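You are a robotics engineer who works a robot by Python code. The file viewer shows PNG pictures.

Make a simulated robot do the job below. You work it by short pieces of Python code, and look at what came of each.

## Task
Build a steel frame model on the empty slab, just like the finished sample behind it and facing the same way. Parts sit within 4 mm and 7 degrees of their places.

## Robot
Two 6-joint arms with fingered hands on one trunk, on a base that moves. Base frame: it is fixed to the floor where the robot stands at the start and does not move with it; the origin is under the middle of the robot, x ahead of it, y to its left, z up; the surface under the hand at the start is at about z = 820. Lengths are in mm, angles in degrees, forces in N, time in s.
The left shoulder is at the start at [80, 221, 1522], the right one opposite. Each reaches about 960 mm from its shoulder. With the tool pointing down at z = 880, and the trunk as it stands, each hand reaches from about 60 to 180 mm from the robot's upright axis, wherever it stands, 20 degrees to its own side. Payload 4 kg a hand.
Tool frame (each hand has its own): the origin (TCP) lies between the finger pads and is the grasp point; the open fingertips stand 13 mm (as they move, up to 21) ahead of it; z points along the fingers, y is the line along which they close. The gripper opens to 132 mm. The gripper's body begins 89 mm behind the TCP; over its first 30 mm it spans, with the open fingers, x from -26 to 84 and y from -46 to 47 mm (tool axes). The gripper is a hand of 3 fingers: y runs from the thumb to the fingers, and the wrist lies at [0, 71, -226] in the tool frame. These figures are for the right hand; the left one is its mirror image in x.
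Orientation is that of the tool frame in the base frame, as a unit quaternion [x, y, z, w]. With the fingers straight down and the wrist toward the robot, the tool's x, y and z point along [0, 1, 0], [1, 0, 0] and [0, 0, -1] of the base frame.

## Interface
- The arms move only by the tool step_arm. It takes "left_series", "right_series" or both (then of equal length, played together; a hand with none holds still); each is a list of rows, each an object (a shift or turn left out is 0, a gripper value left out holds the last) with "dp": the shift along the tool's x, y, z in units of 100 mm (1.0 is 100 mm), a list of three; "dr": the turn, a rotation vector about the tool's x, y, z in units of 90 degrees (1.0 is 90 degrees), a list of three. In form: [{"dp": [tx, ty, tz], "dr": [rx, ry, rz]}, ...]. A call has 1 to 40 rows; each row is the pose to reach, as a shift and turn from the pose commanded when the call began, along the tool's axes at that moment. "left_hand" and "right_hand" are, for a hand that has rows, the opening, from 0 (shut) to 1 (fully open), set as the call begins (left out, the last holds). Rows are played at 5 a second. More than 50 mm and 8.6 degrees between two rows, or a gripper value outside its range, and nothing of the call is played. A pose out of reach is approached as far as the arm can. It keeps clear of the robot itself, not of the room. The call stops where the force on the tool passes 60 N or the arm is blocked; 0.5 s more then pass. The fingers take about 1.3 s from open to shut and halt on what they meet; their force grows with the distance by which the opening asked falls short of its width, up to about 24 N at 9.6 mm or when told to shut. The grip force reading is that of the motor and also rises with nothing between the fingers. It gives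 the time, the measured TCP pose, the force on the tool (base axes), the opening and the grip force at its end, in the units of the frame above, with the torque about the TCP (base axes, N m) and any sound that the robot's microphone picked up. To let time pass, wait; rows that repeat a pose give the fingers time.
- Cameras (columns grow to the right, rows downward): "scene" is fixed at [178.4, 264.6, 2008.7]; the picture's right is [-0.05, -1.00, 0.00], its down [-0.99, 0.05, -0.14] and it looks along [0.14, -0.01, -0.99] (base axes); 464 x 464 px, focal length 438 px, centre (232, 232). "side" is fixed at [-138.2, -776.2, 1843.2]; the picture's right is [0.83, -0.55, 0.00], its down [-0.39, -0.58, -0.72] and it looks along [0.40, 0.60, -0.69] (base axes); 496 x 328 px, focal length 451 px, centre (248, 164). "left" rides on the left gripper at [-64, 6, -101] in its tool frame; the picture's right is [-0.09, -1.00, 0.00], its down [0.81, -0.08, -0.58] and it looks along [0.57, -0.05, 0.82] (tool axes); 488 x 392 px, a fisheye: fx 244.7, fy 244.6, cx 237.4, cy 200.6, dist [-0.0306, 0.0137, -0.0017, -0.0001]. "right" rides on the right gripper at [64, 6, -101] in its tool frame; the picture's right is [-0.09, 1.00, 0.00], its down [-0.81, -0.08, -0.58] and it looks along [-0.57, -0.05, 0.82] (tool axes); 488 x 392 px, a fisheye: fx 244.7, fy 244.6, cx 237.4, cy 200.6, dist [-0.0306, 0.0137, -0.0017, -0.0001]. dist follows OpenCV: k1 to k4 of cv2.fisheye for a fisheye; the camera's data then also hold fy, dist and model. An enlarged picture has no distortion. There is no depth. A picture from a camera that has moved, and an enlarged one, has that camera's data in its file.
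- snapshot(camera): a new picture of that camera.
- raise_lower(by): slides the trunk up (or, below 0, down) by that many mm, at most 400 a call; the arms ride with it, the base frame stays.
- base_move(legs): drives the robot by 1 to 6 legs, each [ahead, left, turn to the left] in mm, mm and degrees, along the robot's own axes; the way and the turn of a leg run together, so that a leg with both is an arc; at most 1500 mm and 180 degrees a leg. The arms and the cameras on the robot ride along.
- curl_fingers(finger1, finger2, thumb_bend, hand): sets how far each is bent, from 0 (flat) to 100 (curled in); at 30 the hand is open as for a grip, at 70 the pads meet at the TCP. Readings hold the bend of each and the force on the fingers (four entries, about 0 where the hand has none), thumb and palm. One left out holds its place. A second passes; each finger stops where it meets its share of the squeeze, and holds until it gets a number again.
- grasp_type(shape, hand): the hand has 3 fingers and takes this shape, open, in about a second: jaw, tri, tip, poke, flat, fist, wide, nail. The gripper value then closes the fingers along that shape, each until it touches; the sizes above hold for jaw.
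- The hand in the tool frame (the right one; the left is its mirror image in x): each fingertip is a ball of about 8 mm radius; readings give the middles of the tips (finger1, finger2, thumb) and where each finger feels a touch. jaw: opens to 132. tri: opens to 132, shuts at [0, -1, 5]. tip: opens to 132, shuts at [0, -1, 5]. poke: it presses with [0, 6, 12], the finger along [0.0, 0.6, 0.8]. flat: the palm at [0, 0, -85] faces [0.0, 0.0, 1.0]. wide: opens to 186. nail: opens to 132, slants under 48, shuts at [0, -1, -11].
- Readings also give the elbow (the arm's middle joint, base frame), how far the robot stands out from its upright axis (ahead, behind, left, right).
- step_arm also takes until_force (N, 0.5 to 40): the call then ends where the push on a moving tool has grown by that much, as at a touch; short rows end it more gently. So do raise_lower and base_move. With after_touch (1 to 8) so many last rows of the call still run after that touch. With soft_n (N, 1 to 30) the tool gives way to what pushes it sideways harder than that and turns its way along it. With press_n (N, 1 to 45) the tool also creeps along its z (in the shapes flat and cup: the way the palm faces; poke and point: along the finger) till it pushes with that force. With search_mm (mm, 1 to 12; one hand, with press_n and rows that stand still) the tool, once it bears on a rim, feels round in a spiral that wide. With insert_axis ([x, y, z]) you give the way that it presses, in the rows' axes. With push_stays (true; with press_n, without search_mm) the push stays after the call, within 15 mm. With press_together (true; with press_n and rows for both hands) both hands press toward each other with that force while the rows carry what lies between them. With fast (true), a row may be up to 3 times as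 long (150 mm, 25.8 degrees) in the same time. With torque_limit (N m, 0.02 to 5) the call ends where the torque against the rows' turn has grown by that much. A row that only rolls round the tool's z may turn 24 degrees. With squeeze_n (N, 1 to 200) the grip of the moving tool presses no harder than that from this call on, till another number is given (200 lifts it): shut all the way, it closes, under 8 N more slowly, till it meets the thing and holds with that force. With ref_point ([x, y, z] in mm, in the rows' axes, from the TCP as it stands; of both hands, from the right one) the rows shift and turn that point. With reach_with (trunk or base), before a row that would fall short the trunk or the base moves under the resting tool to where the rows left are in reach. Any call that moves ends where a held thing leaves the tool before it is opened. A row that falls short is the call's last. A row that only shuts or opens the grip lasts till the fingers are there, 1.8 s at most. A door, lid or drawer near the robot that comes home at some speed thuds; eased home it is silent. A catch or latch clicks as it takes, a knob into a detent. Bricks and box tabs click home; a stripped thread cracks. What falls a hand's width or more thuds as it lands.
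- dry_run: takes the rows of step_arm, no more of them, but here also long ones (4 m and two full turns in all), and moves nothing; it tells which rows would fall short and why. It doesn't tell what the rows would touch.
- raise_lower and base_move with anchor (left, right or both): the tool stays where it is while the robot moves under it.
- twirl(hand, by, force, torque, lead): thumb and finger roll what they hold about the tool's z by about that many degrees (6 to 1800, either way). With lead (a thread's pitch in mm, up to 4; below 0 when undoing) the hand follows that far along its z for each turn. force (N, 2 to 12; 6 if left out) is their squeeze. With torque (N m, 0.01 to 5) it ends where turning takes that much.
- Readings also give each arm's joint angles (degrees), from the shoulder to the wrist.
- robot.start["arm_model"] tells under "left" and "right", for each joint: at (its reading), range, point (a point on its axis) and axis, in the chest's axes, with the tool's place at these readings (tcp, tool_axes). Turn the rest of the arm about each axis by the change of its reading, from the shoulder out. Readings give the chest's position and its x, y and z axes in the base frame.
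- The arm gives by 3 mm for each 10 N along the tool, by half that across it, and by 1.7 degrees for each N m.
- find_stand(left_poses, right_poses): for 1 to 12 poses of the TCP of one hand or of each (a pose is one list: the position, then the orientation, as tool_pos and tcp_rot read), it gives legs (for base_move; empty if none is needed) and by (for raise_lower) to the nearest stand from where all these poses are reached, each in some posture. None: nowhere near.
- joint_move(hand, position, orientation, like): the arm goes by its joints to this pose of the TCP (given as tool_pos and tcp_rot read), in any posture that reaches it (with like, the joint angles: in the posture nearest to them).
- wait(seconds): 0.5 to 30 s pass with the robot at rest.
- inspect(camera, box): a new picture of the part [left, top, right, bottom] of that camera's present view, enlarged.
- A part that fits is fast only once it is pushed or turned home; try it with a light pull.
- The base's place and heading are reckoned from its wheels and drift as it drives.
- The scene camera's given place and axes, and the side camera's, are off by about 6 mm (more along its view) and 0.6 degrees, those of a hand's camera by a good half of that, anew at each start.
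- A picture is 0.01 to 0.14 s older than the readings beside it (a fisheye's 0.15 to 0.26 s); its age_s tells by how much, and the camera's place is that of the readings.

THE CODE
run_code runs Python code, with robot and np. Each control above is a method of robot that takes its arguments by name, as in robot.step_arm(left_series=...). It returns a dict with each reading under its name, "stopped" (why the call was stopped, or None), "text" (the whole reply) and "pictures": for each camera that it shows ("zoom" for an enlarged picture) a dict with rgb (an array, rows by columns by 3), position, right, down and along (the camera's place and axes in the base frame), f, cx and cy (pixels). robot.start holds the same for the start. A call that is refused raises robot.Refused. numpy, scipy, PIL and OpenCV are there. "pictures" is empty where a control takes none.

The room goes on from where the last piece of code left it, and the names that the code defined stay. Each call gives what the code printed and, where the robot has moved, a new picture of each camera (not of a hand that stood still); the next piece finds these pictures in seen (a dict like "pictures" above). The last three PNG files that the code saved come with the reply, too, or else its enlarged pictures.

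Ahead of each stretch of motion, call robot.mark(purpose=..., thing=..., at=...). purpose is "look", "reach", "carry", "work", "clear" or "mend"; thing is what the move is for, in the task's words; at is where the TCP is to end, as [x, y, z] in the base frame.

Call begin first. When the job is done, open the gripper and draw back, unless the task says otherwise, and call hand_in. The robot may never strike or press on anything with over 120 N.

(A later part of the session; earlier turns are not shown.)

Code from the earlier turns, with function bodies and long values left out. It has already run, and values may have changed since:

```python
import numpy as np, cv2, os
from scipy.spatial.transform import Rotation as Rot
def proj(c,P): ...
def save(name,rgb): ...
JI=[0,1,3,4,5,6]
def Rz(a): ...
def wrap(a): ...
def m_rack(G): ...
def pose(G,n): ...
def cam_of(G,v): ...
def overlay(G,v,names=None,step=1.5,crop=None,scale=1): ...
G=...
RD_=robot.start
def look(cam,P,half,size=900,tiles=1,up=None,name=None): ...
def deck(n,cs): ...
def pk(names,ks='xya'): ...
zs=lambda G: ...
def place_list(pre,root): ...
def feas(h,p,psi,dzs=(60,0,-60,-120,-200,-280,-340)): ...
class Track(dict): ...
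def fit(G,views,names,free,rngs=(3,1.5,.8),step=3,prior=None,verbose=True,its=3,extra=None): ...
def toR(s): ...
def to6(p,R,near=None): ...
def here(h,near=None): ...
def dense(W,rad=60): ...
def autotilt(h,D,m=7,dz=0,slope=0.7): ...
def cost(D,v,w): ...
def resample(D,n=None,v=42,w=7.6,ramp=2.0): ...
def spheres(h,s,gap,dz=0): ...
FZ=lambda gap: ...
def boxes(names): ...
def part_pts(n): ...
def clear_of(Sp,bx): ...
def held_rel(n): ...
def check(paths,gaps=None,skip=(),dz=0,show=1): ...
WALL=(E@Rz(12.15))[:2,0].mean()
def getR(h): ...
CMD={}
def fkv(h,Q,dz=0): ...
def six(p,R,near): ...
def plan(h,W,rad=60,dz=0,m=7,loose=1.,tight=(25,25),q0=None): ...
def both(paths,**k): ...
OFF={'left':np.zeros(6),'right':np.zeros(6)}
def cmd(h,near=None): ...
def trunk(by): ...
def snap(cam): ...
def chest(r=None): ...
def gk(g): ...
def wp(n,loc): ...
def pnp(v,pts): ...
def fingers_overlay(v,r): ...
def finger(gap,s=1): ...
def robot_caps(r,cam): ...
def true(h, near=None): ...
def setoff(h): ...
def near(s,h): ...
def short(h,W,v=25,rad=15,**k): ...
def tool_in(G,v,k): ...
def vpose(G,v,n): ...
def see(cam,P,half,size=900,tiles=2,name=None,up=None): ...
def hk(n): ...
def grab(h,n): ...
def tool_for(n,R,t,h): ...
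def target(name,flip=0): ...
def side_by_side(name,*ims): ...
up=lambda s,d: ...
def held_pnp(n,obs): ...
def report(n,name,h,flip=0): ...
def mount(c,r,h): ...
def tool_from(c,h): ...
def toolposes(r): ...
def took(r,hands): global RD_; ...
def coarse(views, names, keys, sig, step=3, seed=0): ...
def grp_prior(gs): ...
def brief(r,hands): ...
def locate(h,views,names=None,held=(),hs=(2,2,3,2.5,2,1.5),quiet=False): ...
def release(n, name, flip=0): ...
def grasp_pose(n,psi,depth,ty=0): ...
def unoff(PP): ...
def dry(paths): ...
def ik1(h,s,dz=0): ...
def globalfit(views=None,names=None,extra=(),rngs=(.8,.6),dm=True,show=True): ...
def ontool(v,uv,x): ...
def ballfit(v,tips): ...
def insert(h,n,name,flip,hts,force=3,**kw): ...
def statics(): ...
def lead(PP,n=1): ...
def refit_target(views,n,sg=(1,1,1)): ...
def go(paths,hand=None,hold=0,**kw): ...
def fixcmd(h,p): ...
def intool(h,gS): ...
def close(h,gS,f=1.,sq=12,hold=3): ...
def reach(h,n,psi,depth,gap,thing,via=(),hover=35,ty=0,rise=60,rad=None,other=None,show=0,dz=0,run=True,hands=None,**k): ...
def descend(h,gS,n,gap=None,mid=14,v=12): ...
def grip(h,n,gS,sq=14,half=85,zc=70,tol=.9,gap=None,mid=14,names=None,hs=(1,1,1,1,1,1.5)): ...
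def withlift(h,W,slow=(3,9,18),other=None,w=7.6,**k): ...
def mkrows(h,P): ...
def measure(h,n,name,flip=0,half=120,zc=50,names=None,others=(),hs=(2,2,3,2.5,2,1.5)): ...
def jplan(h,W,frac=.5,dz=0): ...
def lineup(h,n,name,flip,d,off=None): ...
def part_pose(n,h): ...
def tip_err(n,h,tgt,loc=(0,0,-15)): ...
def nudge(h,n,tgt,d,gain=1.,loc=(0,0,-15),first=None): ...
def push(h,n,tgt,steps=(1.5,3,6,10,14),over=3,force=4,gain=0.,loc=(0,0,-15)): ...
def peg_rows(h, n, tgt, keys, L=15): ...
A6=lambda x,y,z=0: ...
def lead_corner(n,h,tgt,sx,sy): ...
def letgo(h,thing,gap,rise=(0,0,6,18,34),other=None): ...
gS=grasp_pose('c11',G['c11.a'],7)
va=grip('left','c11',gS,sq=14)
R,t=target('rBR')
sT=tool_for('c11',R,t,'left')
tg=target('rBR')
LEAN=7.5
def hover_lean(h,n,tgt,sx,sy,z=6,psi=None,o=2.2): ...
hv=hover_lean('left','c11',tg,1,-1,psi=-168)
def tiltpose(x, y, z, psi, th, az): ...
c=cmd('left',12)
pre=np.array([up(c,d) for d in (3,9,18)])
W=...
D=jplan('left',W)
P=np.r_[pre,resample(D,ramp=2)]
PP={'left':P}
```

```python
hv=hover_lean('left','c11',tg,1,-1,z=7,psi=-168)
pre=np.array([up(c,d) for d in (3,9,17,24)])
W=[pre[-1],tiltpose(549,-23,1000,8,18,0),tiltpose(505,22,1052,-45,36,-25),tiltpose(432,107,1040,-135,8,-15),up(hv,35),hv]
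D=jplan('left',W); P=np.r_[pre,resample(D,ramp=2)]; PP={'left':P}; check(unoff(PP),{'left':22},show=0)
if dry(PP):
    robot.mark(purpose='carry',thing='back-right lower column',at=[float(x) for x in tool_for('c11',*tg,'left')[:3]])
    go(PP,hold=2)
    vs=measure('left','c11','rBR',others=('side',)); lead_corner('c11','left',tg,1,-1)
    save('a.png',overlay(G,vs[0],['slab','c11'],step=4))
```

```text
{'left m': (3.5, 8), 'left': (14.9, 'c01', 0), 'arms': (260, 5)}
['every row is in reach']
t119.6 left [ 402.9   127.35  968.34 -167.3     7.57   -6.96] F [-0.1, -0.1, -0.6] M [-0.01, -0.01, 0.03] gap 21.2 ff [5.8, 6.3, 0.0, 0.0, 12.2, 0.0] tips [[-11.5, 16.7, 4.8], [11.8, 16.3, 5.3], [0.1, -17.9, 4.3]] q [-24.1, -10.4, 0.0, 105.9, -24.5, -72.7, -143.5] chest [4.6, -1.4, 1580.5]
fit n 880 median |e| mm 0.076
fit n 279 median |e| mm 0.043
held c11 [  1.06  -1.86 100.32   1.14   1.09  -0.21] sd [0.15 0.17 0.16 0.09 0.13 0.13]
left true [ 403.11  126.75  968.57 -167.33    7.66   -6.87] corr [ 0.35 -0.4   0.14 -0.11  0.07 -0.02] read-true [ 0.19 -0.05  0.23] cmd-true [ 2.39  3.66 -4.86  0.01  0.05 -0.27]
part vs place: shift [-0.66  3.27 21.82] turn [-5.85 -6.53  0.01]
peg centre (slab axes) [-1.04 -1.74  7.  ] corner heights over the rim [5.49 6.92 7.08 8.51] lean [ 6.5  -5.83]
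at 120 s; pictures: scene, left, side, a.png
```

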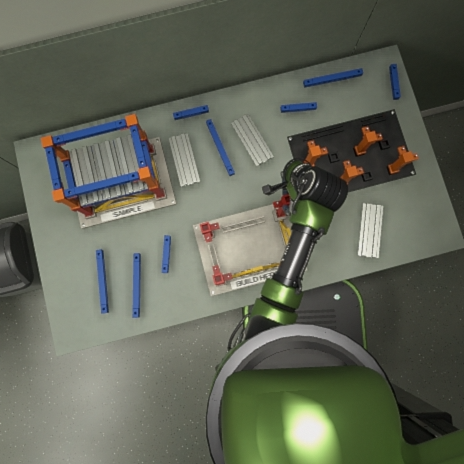

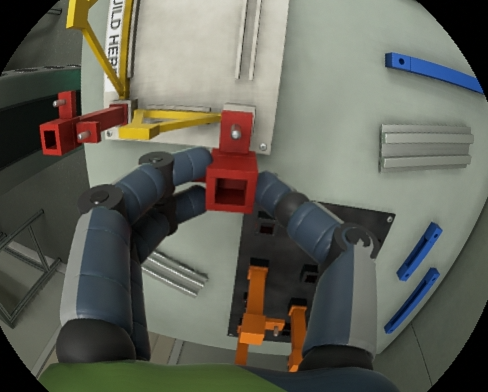

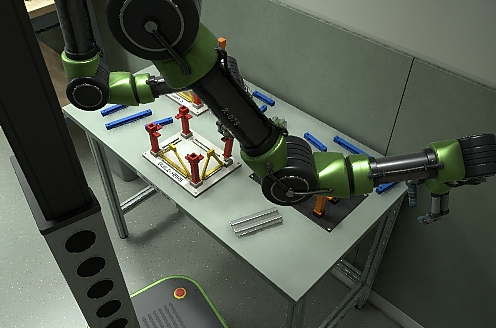

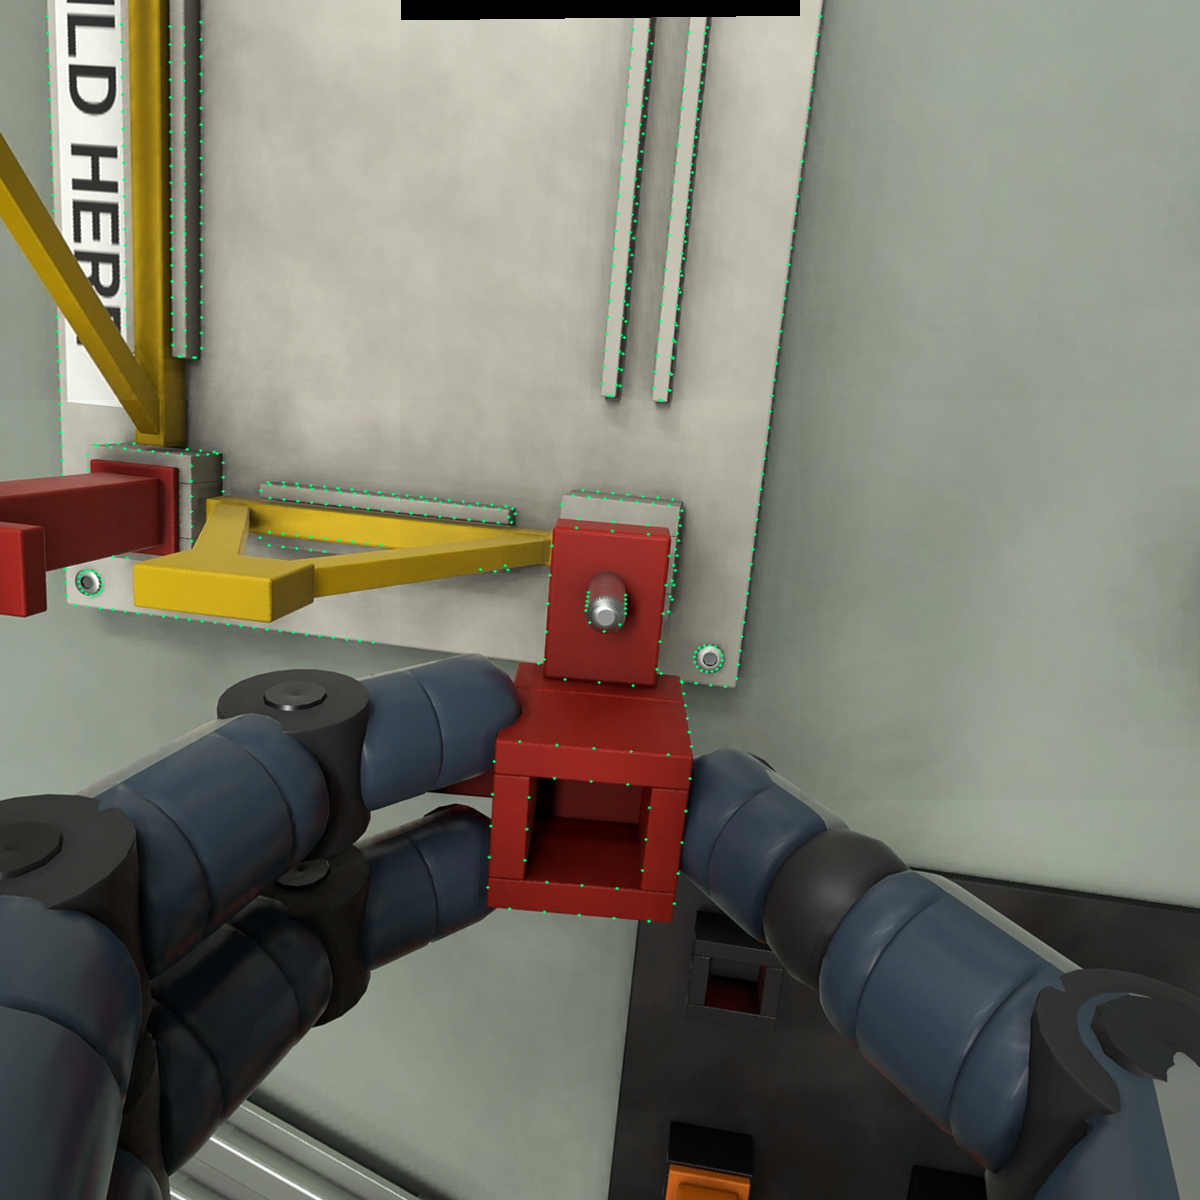

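```python
def dip(h,n,tgt,sx,sy,lx,ly,o=2.6,e=2.8,force=5):
    w=7*(np.tan(np.radians(lx))+np.tan(np.radians(ly)))
    K=[(-o,-w-1.5,1),(-o,-w*.8,1),(-.5,-w*.52,1),(e,-w*.35,1),(e,1.5,.97),(e*.85,3.5,.88)]
    P=peg_rows(h,n,tgt,[(a*sx,a*sy,d,f*lx*sx,f*ly*sy) for a,d,f in K]); P[:,3]=cmd(h)[3]+wrap(P[:,3]-cmd(h)[3])
    print('margins',[round(ik1(h,s-OFF[h])[1]) for s in P])
    return go({h:P},until_force=force)
def home(h,n,tgt,force=6,over=2.5):
    R,t=tgt; Rw,tw=part_pose(n,h); A=Rz(G['slab.a']); ln=np.degrees((A.T@R@(R.T@Rw[:,2]-[0,0,1]))[:2]); ct=A.T@(tw+Rw@[0,0,-15]-t); d0=-ct[2]
    K=[(d0+.5,.76),(d0+1.5,.48),(d0+3.2,.25),(max(9,d0+5),.08),(12,0),(15,0),(15+over,0)]
    P=peg_rows(h,n,tgt,[(ct[0]*f,ct[1]*f,d,*(ln*f)) for d,f in K]); P[:,3]=cmd(h)[3]+wrap(P[:,3]-cmd(h)[3])
    return go({h:P},until_force=force)
dip('left','c11',tg,1,-1,7,6.6)
vs=measure('left','c11','rBR',others=('side',),hs=(1,1,1,2,2,1)); lead_corner('c11','left',tg,1,-1)
save('a.png',overlay(G,vs[0],['slab','c11'],step=4)); save('b.png',overlay(G,vs[1],['slab','c11'],step=6))
```

```text
margins [28, 28, 28, 28, 29, 29]
t121.5 left [ 405.52  128.53  958.3  -167.38    7.44   -6.65] F [0.4, -0.3, -1.6] M [0.0, 0.03, 0.01] gap 20.7 ff [5.8, 6.3, 0.1, 0.0, 12.1, 0.1] tips [[-11.5, 16.7, 4.8], [11.8, 16.3, 5.3], [0.1, -17.9, 4.3]] q [-23.8, -10.1, 0.0, 104.0, -24.5, -71.0, -143.1] chest [4.5, -1.3, 1580.5]
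fit n 852 median |e| mm 0.086
fit n 286 median |e| mm 0.055
held c11 [ -0.77  -0.82 100.35   0.5    0.04  -0.36] sd [0.16 0.17 0.16 0.1  0.14 0.14]
left true [ 405.44  127.3   958.71 -167.38    7.49   -6.67] corr [ 0.03 -1.24  0.42  0.01  0.05 -0.  ] read-true [ 0.66 -0.   -0.41] cmd-true [ 2.8   3.13 -5.4   0.02 -0.16 -0.42]
part vs place: shift [-2.33  1.75 12.2 ] turn [-6.72 -6.99  0.1 ]
peg centre (slab axes) [ 0.51  0.   -2.59] corner heights over the rim [-4.25 -2.62 -2.55 -0.92] lean [ 6.96 -6.68]
at 121 s; pictures: scene, left, side, a.png, b.png
```

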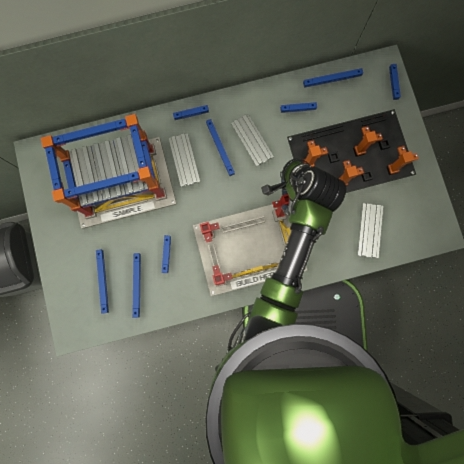

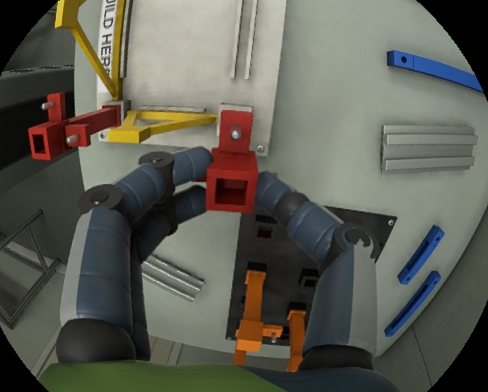

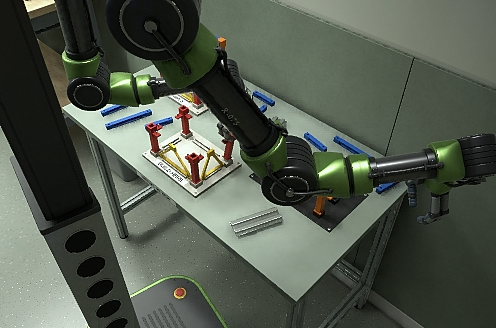

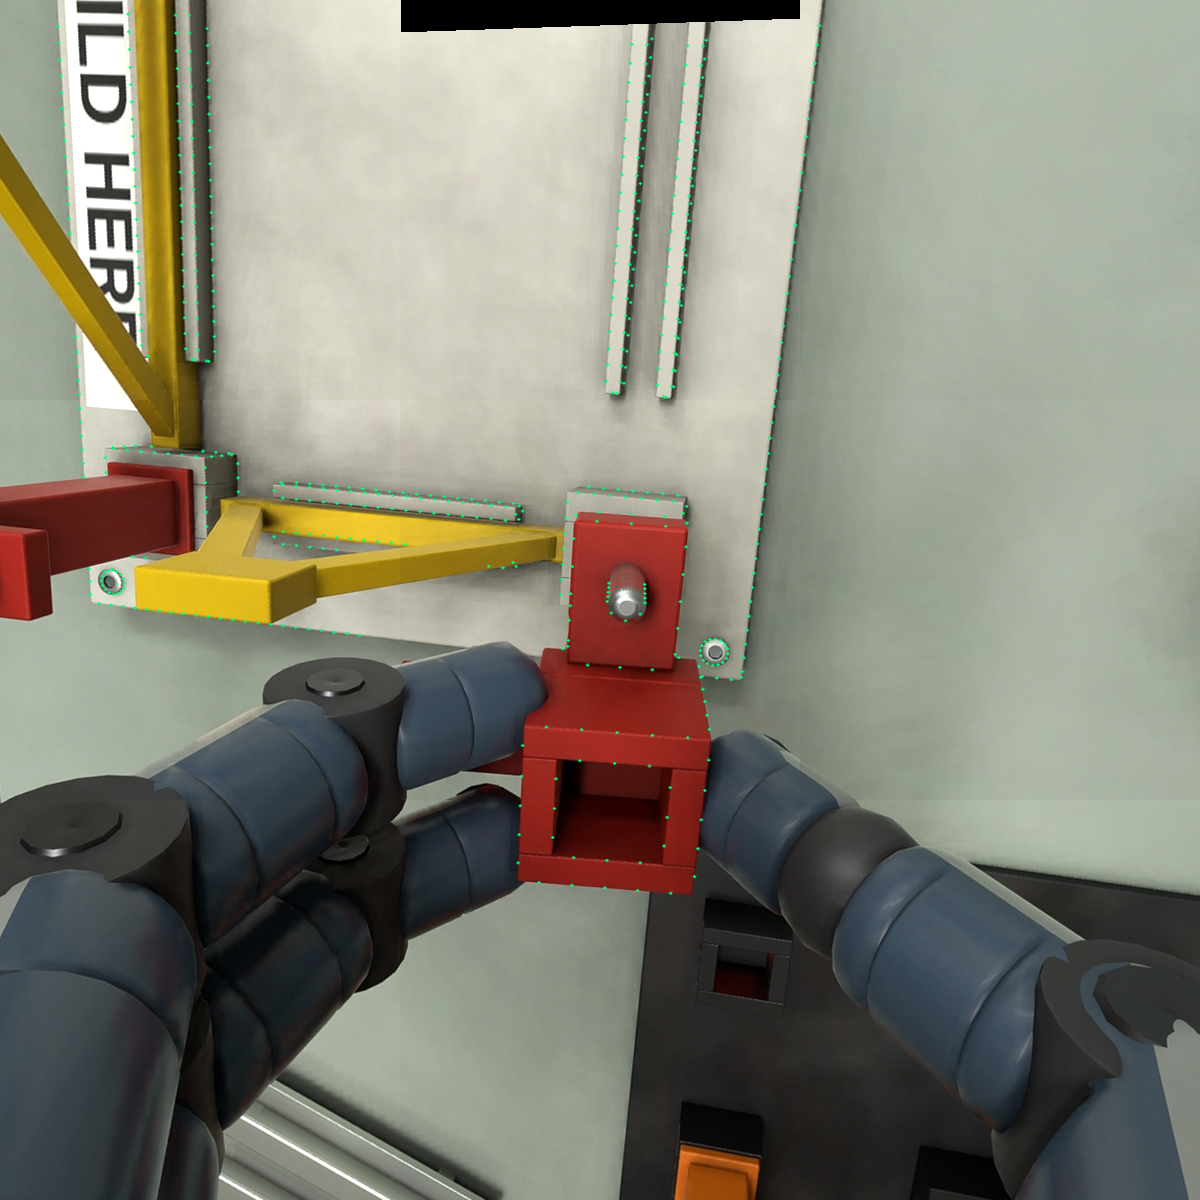

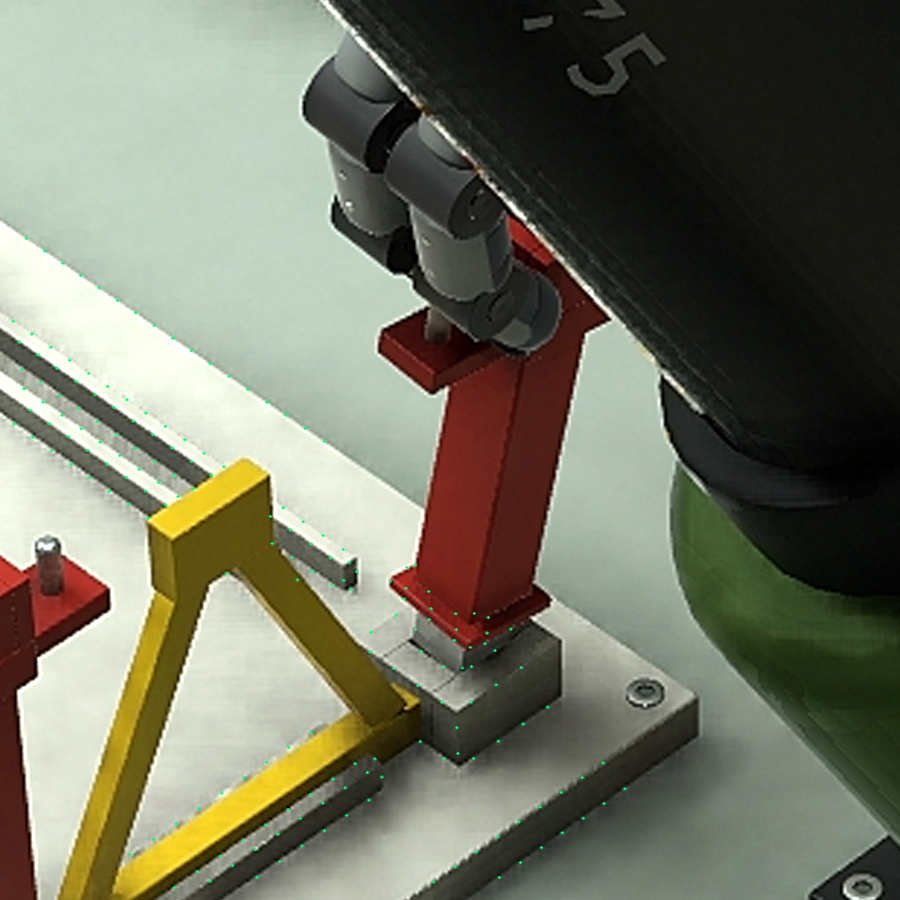

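```python
home('left','c11',tg)
vs=measure('left','c11','rBR',others=('side',),hs=(1,1,1,2,2,1)); lead_corner('c11','left',tg,1,-1)
save('a.png',overlay(G,vs[0],['slab','c11'],step=4)); save('b.png',overlay(G,vs[1],['slab','c11'],step=6))
```

```text
t123.8 left [ 390.06  136.76  947.95 -167.69    0.31   -0.02] F [-0.5, -0.2, 0.5] M [0.01, 0.07, -0.01] gap 21.1 ff [6.6, 6.7, 0.0, 0.0, 12.8, 0.0] tips [[-11.5, 16.7, 4.8], [11.8, 16.3, 5.3], [0.1, -17.9, 4.3]] q [-22.3, -18.5, 0.0, 108.4, -25.4, -57.9, -138.1] chest [4.4, -1.2, 1580.5]
  >> stopped in row 7 (left hand): the force on the tool changed by as much as was asked; the commanded pose now lies on the row's line, as far along as the tool got []
fit n 708 median |e| mm 0.078
fit n 350 median |e| mm 0.091
held c11 [-1.17  0.53 99.66 -0.29 -0.1  -0.1 ] sd [0.13 0.08 0.11 0.05 0.1  0.12]
left true [ 389.87  136.66  948.38 -167.81    0.17    0.02] corr [-0.31 -0.05  0.38 -0.   -0.14 -0.12] read-true [ 0.33  0.04 -0.38] cmd-true [ 1.33  3.82 -5.38 -0.12  0.17 -0.37]
part vs place: shift [-0.52  0.5   1.05] turn [-0.18 -0.46 -0.12]
peg centre (slab axes) [  0.4   -0.46 -13.95] corner heights over the rim [-14.03 -13.98 -13.91 -13.87] lean [ 0.46 -0.18]
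at 124 s; pictures: scene, left, side, a.png, b.png
```

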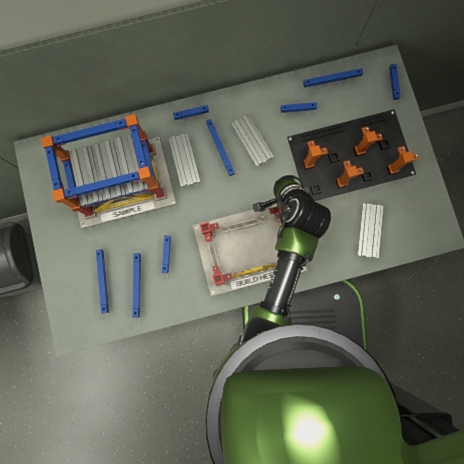

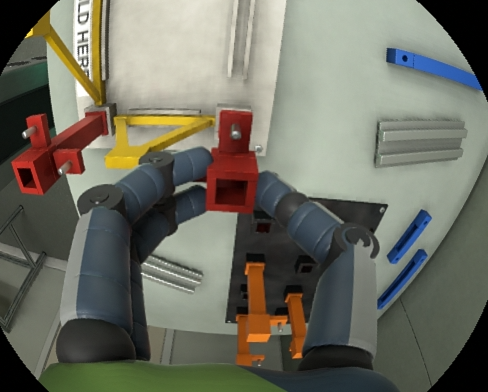

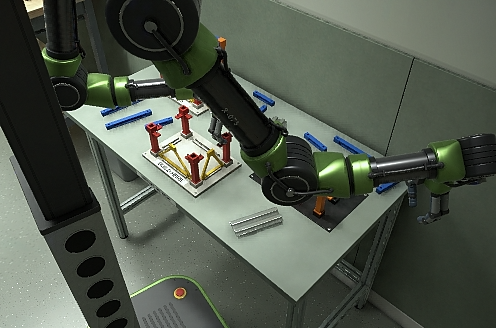

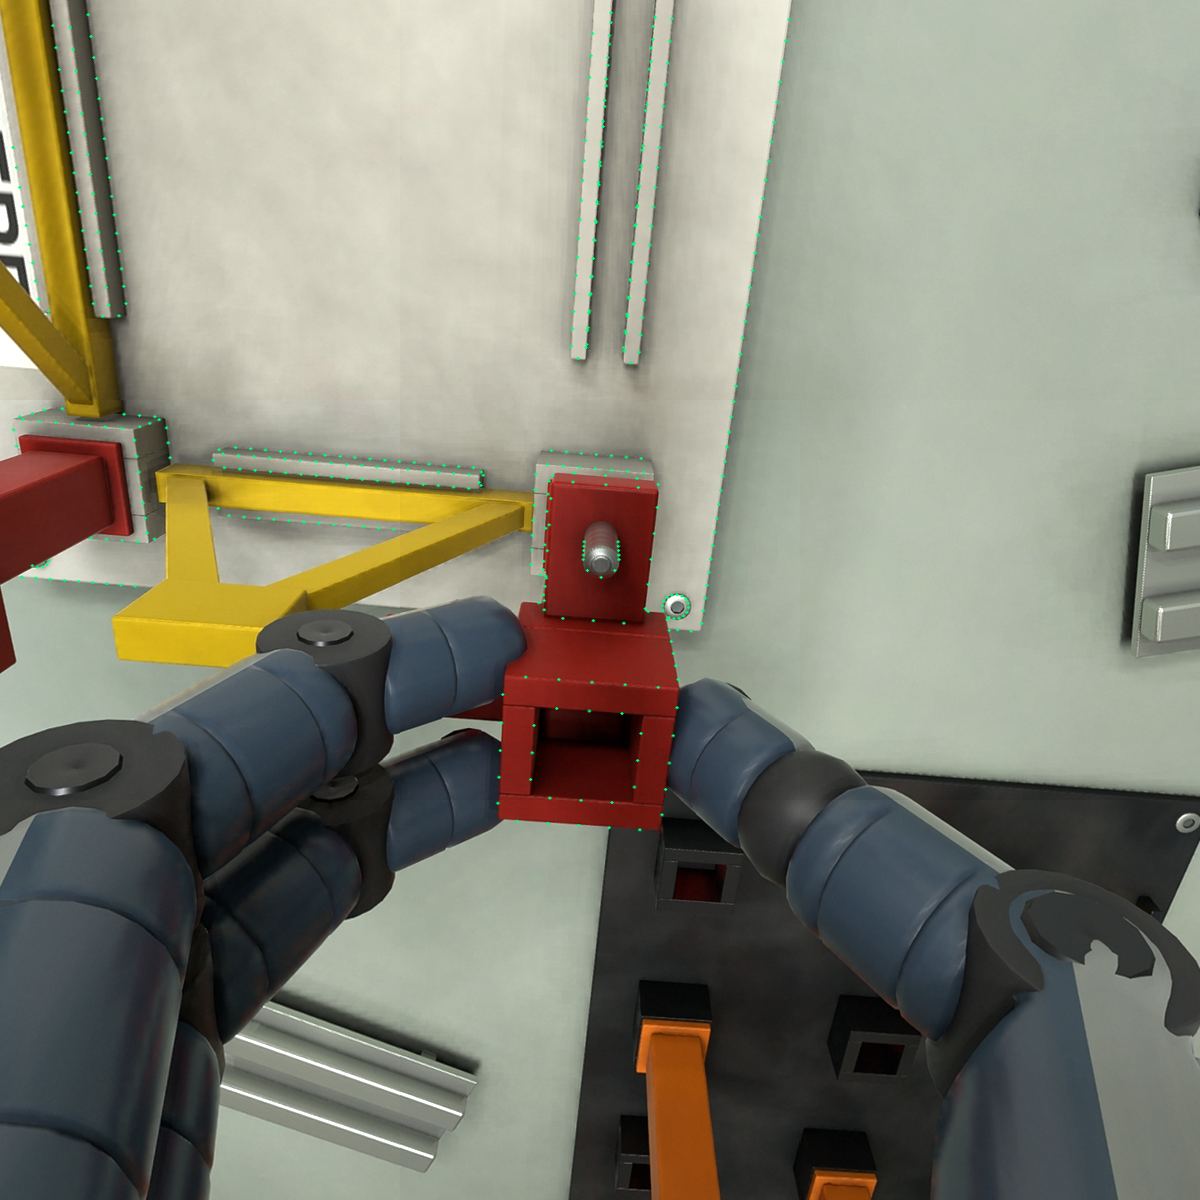

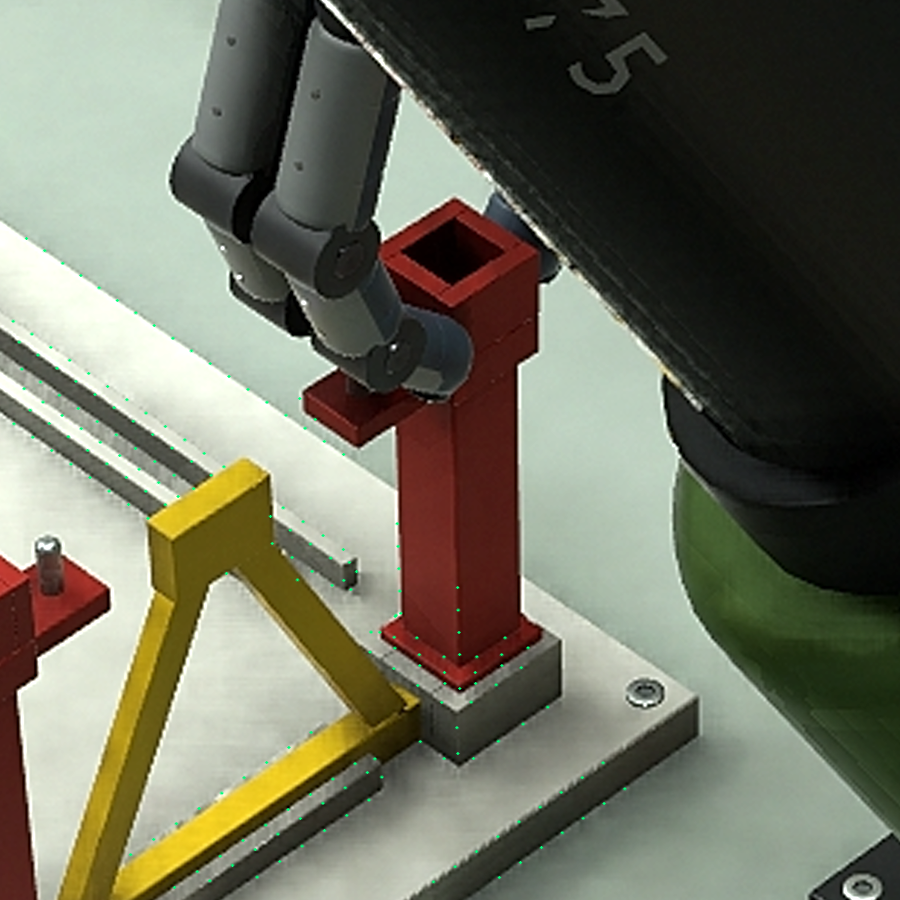

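```python
release('c11','rBR')
for n in ['L1','L2','L3','L4','S1','S2','S3','S4','K1','K2','K3']: print(n,pose(G,n)[1],round(G[n+'.a'],1))
for h,n,psi in(('left','L4',G['L4.a']+90),('right','S4',G['S4.a']+90),('left','S3',G['S3.a']+90),('right','L4',G['L4.a']+90)):
  for ps in (psi,psi+180):
    print(h,n,round(ps%360))
    for dz in (-100,-150,-200,-250,-280,-310,-340,-370):
        g=grasp_pose(n,ps,7); q,m=ik1(h,g,dz); q2,m2=ik1(h,up(g,30),dz)
        if q is not None: print('   ',dz,None if q is None else np.round(q[JI]),round(m,1),round(m2,1))
```

```text
L1 [230.16 624.68 820.06] 4.9
L2 [215.9  531.79 820.06] -1.6
L3 [590.61 290.78 820.06] 20.7
L4 [783.25 -42.   820.06] 99.3
S1 [295.64 449.48 820.06] -5.6
S2 [698.02 369.86 820.06] 101.1
S3 [698.47  62.64 820.06] 92.4
S4 [ 762.76 -217.65  820.06] 1.2
K1 [560.   393.23 820.06] 12.4
K2 [609.02 199.42 820.06] 27.0
K3 [ 336.35 -110.81  820.06] -10.3
left L4 189
    -310 [ -23.   64.   18.  -27.  -51. -136.] 16.2 28.4
    -340 [ -23.   61.   30.  -24.  -58. -141.] 28.4 28.8
    -370 [ -23.   60.   36.  -23.  -63. -143.] 28.8 26.9
left L4 9
right S4 91
    -310 [ -6.  60.  26. -40. -91. -84.] 24.2 19.2
    -340 [ -6.  59.  34. -40. -96. -88.] 19.2 15.3
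    -370 [  -6.   59.   40.  -41. -100.  -92.] 15.3 12.0
right S4 271
    -310 [  6.  62.  23.  40. -91.  82.] 21.3 18.7
    -340 [  6.  60.  33.  40. -96.  86.] 18.7 14.7
    -370 [   6.   59.   38.   40. -100.   90.] 14.7 11.4
left S3 182
    -100 [ -16.   37.   35.  -21.  -35. -148.] 24.0 19.8
    -150 [ -16.   32.   52.  -16.  -47. -154.] 18.0 15.9
    -200 [ -16.   31.   62.  -14.  -56. -157.] 14.8 13.3
    -250 [ -16.   31.   70.  -13.  -64. -160.] 12.5 11.4
    -280 [ -16.   32.   74.  -13.  -68. -161.] 11.4 10.4
    -310 [ -16.   33.   78.  -12.  -72. -162.] 10.4 9.4
    -340 [ -16.   34.   80.  -12.  -77. -163.] 9.4 8.6
    -370 [ -16.   36.   83.  -12.  -81. -163.] 8.6 7.8
left S3 2
    -370 [ -13.   71.   15.   12. -124.   18.] -9.3 -17.6
right L4 189
    -250 [ -15.   51.   34.   -5.  -46. -172.] -0.2 -0.9
    -280 [ -15.   50.   42.   -5.  -52. -173.] -0.9 -1.4
    -310 [ -15.   50.   47.   -4.  -57. -173.] -1.4 -1.8
    -340 [ -15.   50.   52.   -4.  -62. -174.] -1.8 -2.1
    -370 [ -15.   51.   55.   -4.  -66. -174.] -2.1 -2.4
right L4 9
at 124 s; pictures: none, as the robot has not moved
```

```python
print(WALL, pose(G,'L4')[1]@Rz(12.15)[:,0])
ims=[]
for cam in('scene','side'):
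    v=see(cam,pose(G,'L4')[1]+[0,-60,30],200,900,2); im=overlay(G,v,['L4','S4','S3'],step=6); c=cam_of(G,v)
    for xx,col in((WALL,(255,0,0)),(WALL+20,(255,255,0))):
        for y in np.arange(-520,100,20):
            u=proj(c,(Rz(12.15)@[xx,y,820])[None])[0]; cv2.circle(im,tuple(np.round(u).astype(int)),2,col,-1)
    ims.append(im)
side_by_side('a.png',*ims)
```

```text
812.109007281642 756.8652086340758
at 124 s; pictures: a.png
```

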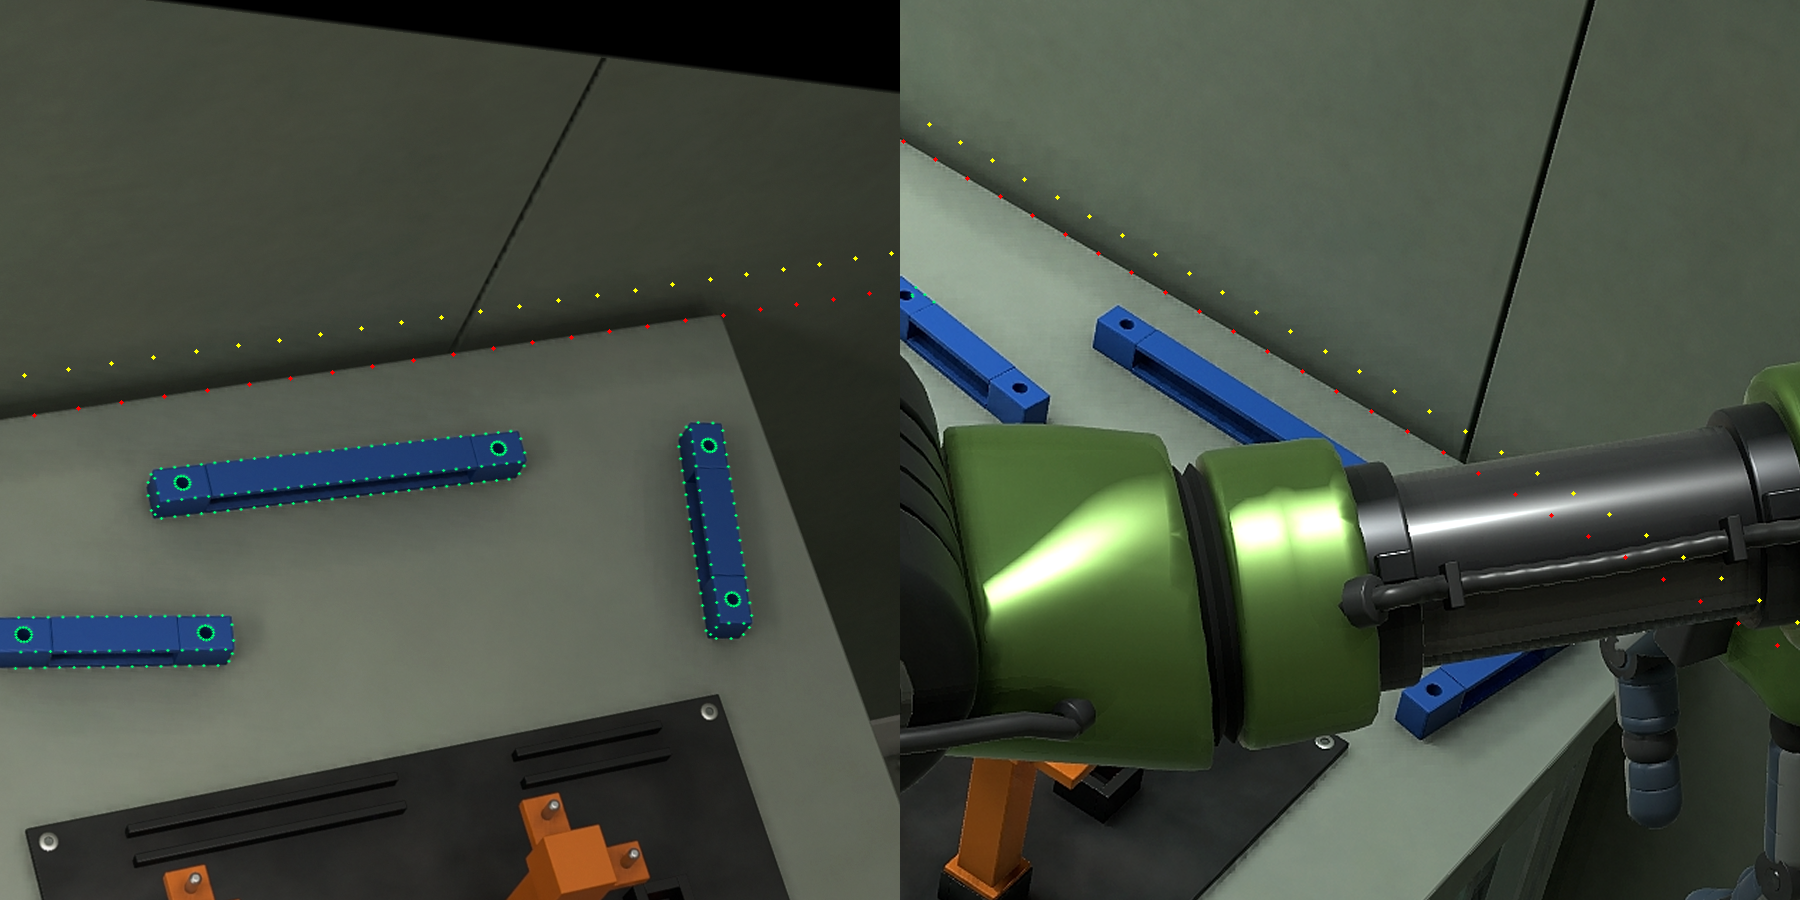

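```python
def ray(c,u):
    d=np.array(c['along'])+np.array(c['right'])*(u[0]-c['cx'])/c['f']+np.array(c['down'])*(u[1]-c['cy'])/c['f']; return np.array(c['position']),d/np.linalg.norm(d)
cs=[cam_of(G,see(cam,pose(G,'L4')[1]+[0,-60,30],200,900,2)) for cam in('scene','side')]
for ua,ub in (((600,69),(1590-900,10)),((460,337),(1470-900,447))):
    (p,d),(q,e)=ray(cs[0],ua),ray(cs[1],ub); t=np.linalg.solve(np.c_[d[:2],-e[:2]],(q-p)[:2]); X=p+d*t[0]; print(X,(q+e*t[1])[2],X@Rz(12.15)[:,0])
```

```text
Traceback (most recent call last):
  File "code105", line 3, in <module>
    cs=[cam_of(G,see(cam,pose(G,'L4')[1]+[0,-60,30],200,900,2)) for cam in('scene','side')]
                 ~~~^^^^^^^^^^^^^^^^^^^^^^^^^^^^^^^^^^^^^^^^^^
  File "code16", line 8, in look
    ref,mref=remap_to(v,base); out=ref.copy(); got=np.zeros((size,size),bool); seam=np.zeros((size,size),bool)
             ~~~~~~~~^^^^^^^^
  File "code11", line 11, in remap_to
    d=ray(v,uv); q=proj(z,np.array(z['position'])+d*100)-.5
  File "code105", line 2, in ray
    d=np.array(c['along'])+np.array(c['right'])*(u[0]-c['cx'])/c['f']+np.array(c['down'])*(u[1]-c['cy'])/c['f']; return np.array(c['position']),d/np.linalg.norm(d)
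                           ~~~~~~~~~~~~~~~~~~~~^^~~~~~~~~~~~~~
ValueError: operands could not be broadcast together with shapes (3,) (2,)
at 124 s; pictures: none, as the robot has not moved
```

```python
import linecache,re
SRC={k:''.join(v[2]) for k,v in linecache.cache.items() if k.startswith('code') and len(v)>2}
s_=SRC['code5']; i=s_.find('def ray('); exec(s_[i:s_.find('def proj(')])
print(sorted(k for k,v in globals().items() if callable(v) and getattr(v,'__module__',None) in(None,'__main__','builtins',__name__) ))
for nm in('home','dip','letgo','tiltpose','hover_lean'): print(nm,[k for k,s in SRC.items() if 'def %s('%nm in s])
cs=[cam_of(G,see(cam,pose(G,'L4')[1]+[0,-60,30],200,900,2)) for cam in('scene','side')]
for ua,ub in (((600,69),(1590-900,10)),((460,337),(1470-900,447))):
    p,d,q,e=np.array(cs[0]['position']),ray(cs[0],ua)[0],np.array(cs[1]['position']),ray(cs[1],ub)[0]; t=np.linalg.solve(np.c_[d[:2],-e[:2]],(q-p)[:2]); X=p+d*t[0]; print(X,(q+e*t[1])[2],X@Rz(12.15)[:,0])
def src(nm):
    ks=sorted([k for k,s in SRC.items() if re.search(r'^def %s\('%nm,s,re.M)],key=lambda k:int(k[4:])); s=SRC[ks[-1]]; m=re.search(r'^def %s\(.*?(?=^\S)'%nm,s+'\nX',re.M|re.S); print(ks[-1],m.group(0))
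for nm in('ik1','look','true','here','dry','mkrows','robot_caps','toR','to6','chest'):
    try: src(nm)
    except Exception as ex: print(nm,ex)
```

```text
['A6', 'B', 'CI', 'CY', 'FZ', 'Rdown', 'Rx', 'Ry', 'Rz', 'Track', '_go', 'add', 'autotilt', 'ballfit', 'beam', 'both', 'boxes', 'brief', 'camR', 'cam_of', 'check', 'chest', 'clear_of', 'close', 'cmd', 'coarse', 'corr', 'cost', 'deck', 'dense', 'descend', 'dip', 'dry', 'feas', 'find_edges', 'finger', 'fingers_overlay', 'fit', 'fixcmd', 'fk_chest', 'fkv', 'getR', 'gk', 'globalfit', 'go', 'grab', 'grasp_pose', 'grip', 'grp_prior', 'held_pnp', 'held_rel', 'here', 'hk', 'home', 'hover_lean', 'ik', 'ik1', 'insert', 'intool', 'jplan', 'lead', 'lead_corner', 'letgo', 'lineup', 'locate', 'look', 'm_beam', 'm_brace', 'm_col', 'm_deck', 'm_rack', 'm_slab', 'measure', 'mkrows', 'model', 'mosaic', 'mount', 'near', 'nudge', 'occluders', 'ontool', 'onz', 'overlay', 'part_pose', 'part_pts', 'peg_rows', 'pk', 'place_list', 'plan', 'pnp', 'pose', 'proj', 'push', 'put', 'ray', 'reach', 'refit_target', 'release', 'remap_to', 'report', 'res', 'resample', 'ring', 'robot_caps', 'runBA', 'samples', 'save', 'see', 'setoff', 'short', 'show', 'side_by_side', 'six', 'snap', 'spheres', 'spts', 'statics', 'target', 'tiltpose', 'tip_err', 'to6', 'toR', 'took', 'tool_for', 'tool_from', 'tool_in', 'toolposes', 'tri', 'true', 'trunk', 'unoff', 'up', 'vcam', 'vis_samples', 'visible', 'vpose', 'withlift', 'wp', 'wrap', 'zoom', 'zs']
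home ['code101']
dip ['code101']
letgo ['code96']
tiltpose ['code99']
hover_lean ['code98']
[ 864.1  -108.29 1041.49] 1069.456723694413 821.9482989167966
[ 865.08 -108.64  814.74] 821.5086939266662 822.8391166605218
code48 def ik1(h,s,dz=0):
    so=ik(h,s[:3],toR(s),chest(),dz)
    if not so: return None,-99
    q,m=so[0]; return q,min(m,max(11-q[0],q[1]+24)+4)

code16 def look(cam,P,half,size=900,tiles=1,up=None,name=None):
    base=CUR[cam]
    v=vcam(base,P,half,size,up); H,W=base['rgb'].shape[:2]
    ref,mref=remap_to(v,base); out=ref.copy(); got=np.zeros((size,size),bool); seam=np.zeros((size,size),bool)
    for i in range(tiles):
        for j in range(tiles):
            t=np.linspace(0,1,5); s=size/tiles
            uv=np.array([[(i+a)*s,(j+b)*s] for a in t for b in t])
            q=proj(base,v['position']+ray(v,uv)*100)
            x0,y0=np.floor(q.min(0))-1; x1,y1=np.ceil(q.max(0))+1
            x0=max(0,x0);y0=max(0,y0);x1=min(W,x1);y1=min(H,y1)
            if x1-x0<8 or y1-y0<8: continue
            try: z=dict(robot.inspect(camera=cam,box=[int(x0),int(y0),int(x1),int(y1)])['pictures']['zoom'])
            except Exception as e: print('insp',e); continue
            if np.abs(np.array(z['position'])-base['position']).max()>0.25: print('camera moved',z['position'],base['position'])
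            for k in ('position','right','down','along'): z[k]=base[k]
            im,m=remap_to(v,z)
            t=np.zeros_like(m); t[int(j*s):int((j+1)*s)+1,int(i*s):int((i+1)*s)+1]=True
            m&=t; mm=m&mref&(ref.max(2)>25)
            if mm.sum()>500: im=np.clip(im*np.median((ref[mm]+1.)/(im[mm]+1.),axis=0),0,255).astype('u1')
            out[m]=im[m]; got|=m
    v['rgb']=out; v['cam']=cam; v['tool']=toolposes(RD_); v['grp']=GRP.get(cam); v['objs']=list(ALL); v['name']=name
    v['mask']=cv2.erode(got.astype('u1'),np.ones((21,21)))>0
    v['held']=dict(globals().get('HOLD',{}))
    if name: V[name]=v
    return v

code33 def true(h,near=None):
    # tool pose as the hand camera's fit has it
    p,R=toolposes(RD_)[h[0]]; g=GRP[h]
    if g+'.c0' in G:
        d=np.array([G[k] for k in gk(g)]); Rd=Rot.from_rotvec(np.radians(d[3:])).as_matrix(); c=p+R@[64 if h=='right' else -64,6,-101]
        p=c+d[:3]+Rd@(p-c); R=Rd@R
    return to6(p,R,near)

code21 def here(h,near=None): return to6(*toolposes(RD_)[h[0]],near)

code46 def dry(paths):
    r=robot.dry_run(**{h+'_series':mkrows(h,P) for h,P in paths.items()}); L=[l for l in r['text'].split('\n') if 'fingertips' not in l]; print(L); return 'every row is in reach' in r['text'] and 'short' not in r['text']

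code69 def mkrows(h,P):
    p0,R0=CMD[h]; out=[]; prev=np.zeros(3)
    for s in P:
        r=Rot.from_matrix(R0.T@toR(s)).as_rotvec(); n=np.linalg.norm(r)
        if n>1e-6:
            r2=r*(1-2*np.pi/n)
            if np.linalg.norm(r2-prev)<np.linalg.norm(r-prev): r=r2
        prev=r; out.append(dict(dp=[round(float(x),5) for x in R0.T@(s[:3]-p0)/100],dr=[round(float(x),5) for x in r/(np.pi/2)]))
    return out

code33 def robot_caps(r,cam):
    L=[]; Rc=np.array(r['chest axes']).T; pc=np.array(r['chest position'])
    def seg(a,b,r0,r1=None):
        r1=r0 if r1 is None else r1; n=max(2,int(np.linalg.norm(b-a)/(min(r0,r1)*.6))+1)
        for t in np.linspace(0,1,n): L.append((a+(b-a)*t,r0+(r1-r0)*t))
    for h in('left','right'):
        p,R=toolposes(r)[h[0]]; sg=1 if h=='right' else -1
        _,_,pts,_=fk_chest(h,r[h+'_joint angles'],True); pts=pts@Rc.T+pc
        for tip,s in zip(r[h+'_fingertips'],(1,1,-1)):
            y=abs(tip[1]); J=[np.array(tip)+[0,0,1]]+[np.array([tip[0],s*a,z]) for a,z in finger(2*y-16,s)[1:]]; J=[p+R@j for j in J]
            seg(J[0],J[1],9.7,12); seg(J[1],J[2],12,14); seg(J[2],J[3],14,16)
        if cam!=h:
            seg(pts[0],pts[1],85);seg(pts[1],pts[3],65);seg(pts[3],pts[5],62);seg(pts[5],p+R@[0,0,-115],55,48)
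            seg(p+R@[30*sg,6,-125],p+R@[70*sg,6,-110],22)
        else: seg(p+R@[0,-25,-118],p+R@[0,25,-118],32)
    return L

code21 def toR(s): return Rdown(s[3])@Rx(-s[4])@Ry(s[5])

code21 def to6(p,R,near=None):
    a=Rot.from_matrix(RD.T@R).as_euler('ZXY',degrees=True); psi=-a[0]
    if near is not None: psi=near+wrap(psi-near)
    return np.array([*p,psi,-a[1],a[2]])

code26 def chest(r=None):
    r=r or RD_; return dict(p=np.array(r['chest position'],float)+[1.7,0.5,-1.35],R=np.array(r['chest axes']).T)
at 124 s; pictures: 812_zoom.png, 813_zoom.png, 814_zoom.png
```

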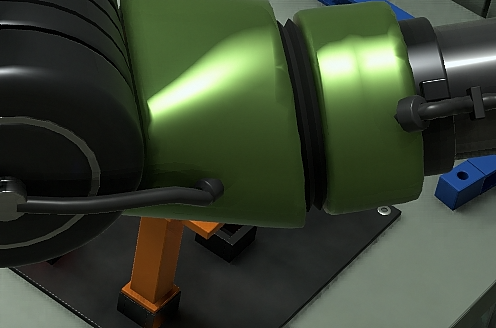

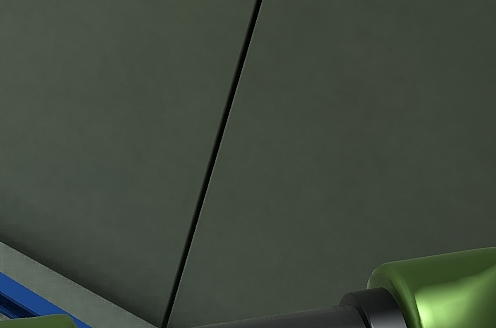

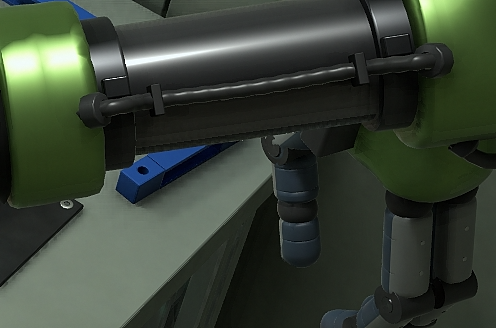

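```python
WALL=821.
print([l for l in RD_['text'].split('\n') if l.startswith(('stands','trunk','robot'))])
DZ=-325
gL=grasp_pose('L4',G['L4.a']+90,7); gR=grasp_pose('S4',G['S4.a']+270,7)
OFF['left']=np.array([1.5,2.5,-4.5,0,0,0]); print(OFF['right'])
CM0=CMD['left']; CMD['left']=(CM0[0]+[0,0,34],CM0[1])
cL=cmd('left',189); cR=cmd('right',271)
hL=up(gL,45-DZ)+A6(-8,0)+OFF['left']; hR=up(gR,45-DZ)+OFF['right']
DL=plan('left',[cL,up(cL,50),hL],rad=[80]); DR=plan('right',[cR,hR]); PPa=both({'left':DL,'right':DR}); check(unoff(PPa),{'left':32,'right':32},show=2)
CMD['left']=CM0
dzs=np.linspace(0,DZ,6); check({'left':np.array([up(hL-OFF['left'],d) for d in dzs]),'right':np.array([up(hR-OFF['right'],d) for d in dzs])},{'left':32,'right':32},dz=dzs)
check({'left':gL[None],'right':gR[None]},{'left':32,'right':32},dz=DZ)
```

```text
['trunk travel left (down, up): [-834.0, 6.0]', 'robot x, y, heading: [-0.8, 2.2, -0.2]', 'stands out: [642.0, 290.0, 316.0, 575.0]']
[ 4.04  1.35 -3.3   0.16 -0.33  0.04]
 0 | l [390 138 992 192   0   0] q[ -22  -19  116  -24  -65 -142] m 30   29 p_rBR | r [ 560 -437 1066  257    0    0] q[  31   26   75   40 -111   83] m  4  230 c03 | arms 302
 2 | l [ 429  119 1047  192    0    0] q[ -22  -11  119  -22  -75 -146] m 26   83 p_rBR | r [ 590 -404 1087  259    0    0] q[  27   29   75   41 -111   87] m  4  229 c03 | arms 296
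 4 | l [ 498   87 1080  191    0    0] q[ -23    2  112  -22  -80 -148] m 24  129 c10 | r [ 625 -367 1111  262    0    0] q[  22   33   72   41 -110   90] m  5  206 wall | arms 273
 6 | l [ 567   54 1111  191    0    0] q[ -23   14  101  -21  -81 -149] m 23  155 c10 | r [ 659 -329 1134  264    0    0] q[  17   37   68   42 -109   92] m  6  163 wall | arms 251
 8 | l [ 637   22 1143  190    0    0] q[ -23   27   87  -21  -80 -149] m 23  123 wall | r [ 694 -292 1158  266    0    0] q[  13   43   62   41 -107   93] m  8  120 wall | arms 212
10 | l [ 706  -11 1174  190    0    0] q[ -24   40   70  -21  -76 -148] m 24   63 wall | r [ 728 -255 1181  269    0    0] q[   9   50   53   41 -105   92] m 10   78 wall | arms 144
12 | l [ 767  -40 1201  189    0    0] q[ -24   55   46  -22  -68 -145] m 27    9 wall | r [ 758 -222 1202  271    0    0] q[   6   58   41   40 -101   90] m 14   41 wall | arms 87
13 | l [ 775  -44 1205  189    0    0] q[ -24   58   41  -23  -66 -144] m 28    2 wall | r [ 763 -218 1205  271    0    0] q[   6   59   38   40 -100   90] m 15   36 wall | arms 77
{'left m': (22.7, 7), 'left': (1.6, 'wall', 13), 'right m': (4.2, 0), 'right': (35.5, 'wall', 13), 'arms': (77, 13)}
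 0 | l [ 775  -44 1205  189    0    0] q[ -24   58   41  -23  -66 -144] m 28    2 wall | r [ 763 -218 1205  271    0    0] q[   6   59   38   40 -100   90] m 15   36 wall | arms 77
 1 | l [ 775  -44 1140  189    0    0] q[ -24   58   41  -23  -66 -144] m 28    2 wall | r [ 763 -218 1140  271    0    0] q[   6   59   38   40 -100   90] m 15   36 wall | arms 77
 2 | l [ 775  -44 1075  189    0    0] q[ -24   58   41  -23  -66 -144] m 28    2 wall | r [ 763 -218 1075  271    0    0] q[   6   59   38   40 -100   90] m 15   36 wall | arms 77
 3 | l [ 775  -44 1010  189    0    0] q[ -24   58   41  -23  -66 -144] m 28    2 wall | r [ 763 -218 1010  271    0    0] q[   6   59   38   40 -100   90] m 15   36 wall | arms 77
 4 | l [775 -44 945 189   0   0] q[ -24   58   41  -23  -66 -144] m 28    2 wall | r [ 763 -218  945  271    0    0] q[   6   59   38   40 -100   90] m 15   36 wall | arms 77
 5 | l [775 -44 880 189   0   0] q[ -24   58   41  -23  -66 -144] m 28    2 wall | r [ 763 -218  880  271    0    0] q[   6   59   38   40 -100   90] m 15   33 S4 | arms 77
{'left m': (28.3, 0), 'left': (1.6, 'wall', 0), 'right m': (14.7, 0), 'right': (32.9, 'S4', 5), 'arms': (77, 0)}
 0 | l [783 -42 835 189   0   0] q[ -23   62   26  -25  -55 -139] m 24   -6 wall | r [ 763 -218  835  271    0    0] q[  6  60  29  40 -94  84] m 21    2 table | arms 77
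{'left m': (23.9, 0), 'left': (-6.4, 'wall', 0), 'right m': (21.2, 0), 'right': (2.1, 'table', 0), 'arms': (77, 0)}
at 124 s; pictures: none, as the robot has not moved
```

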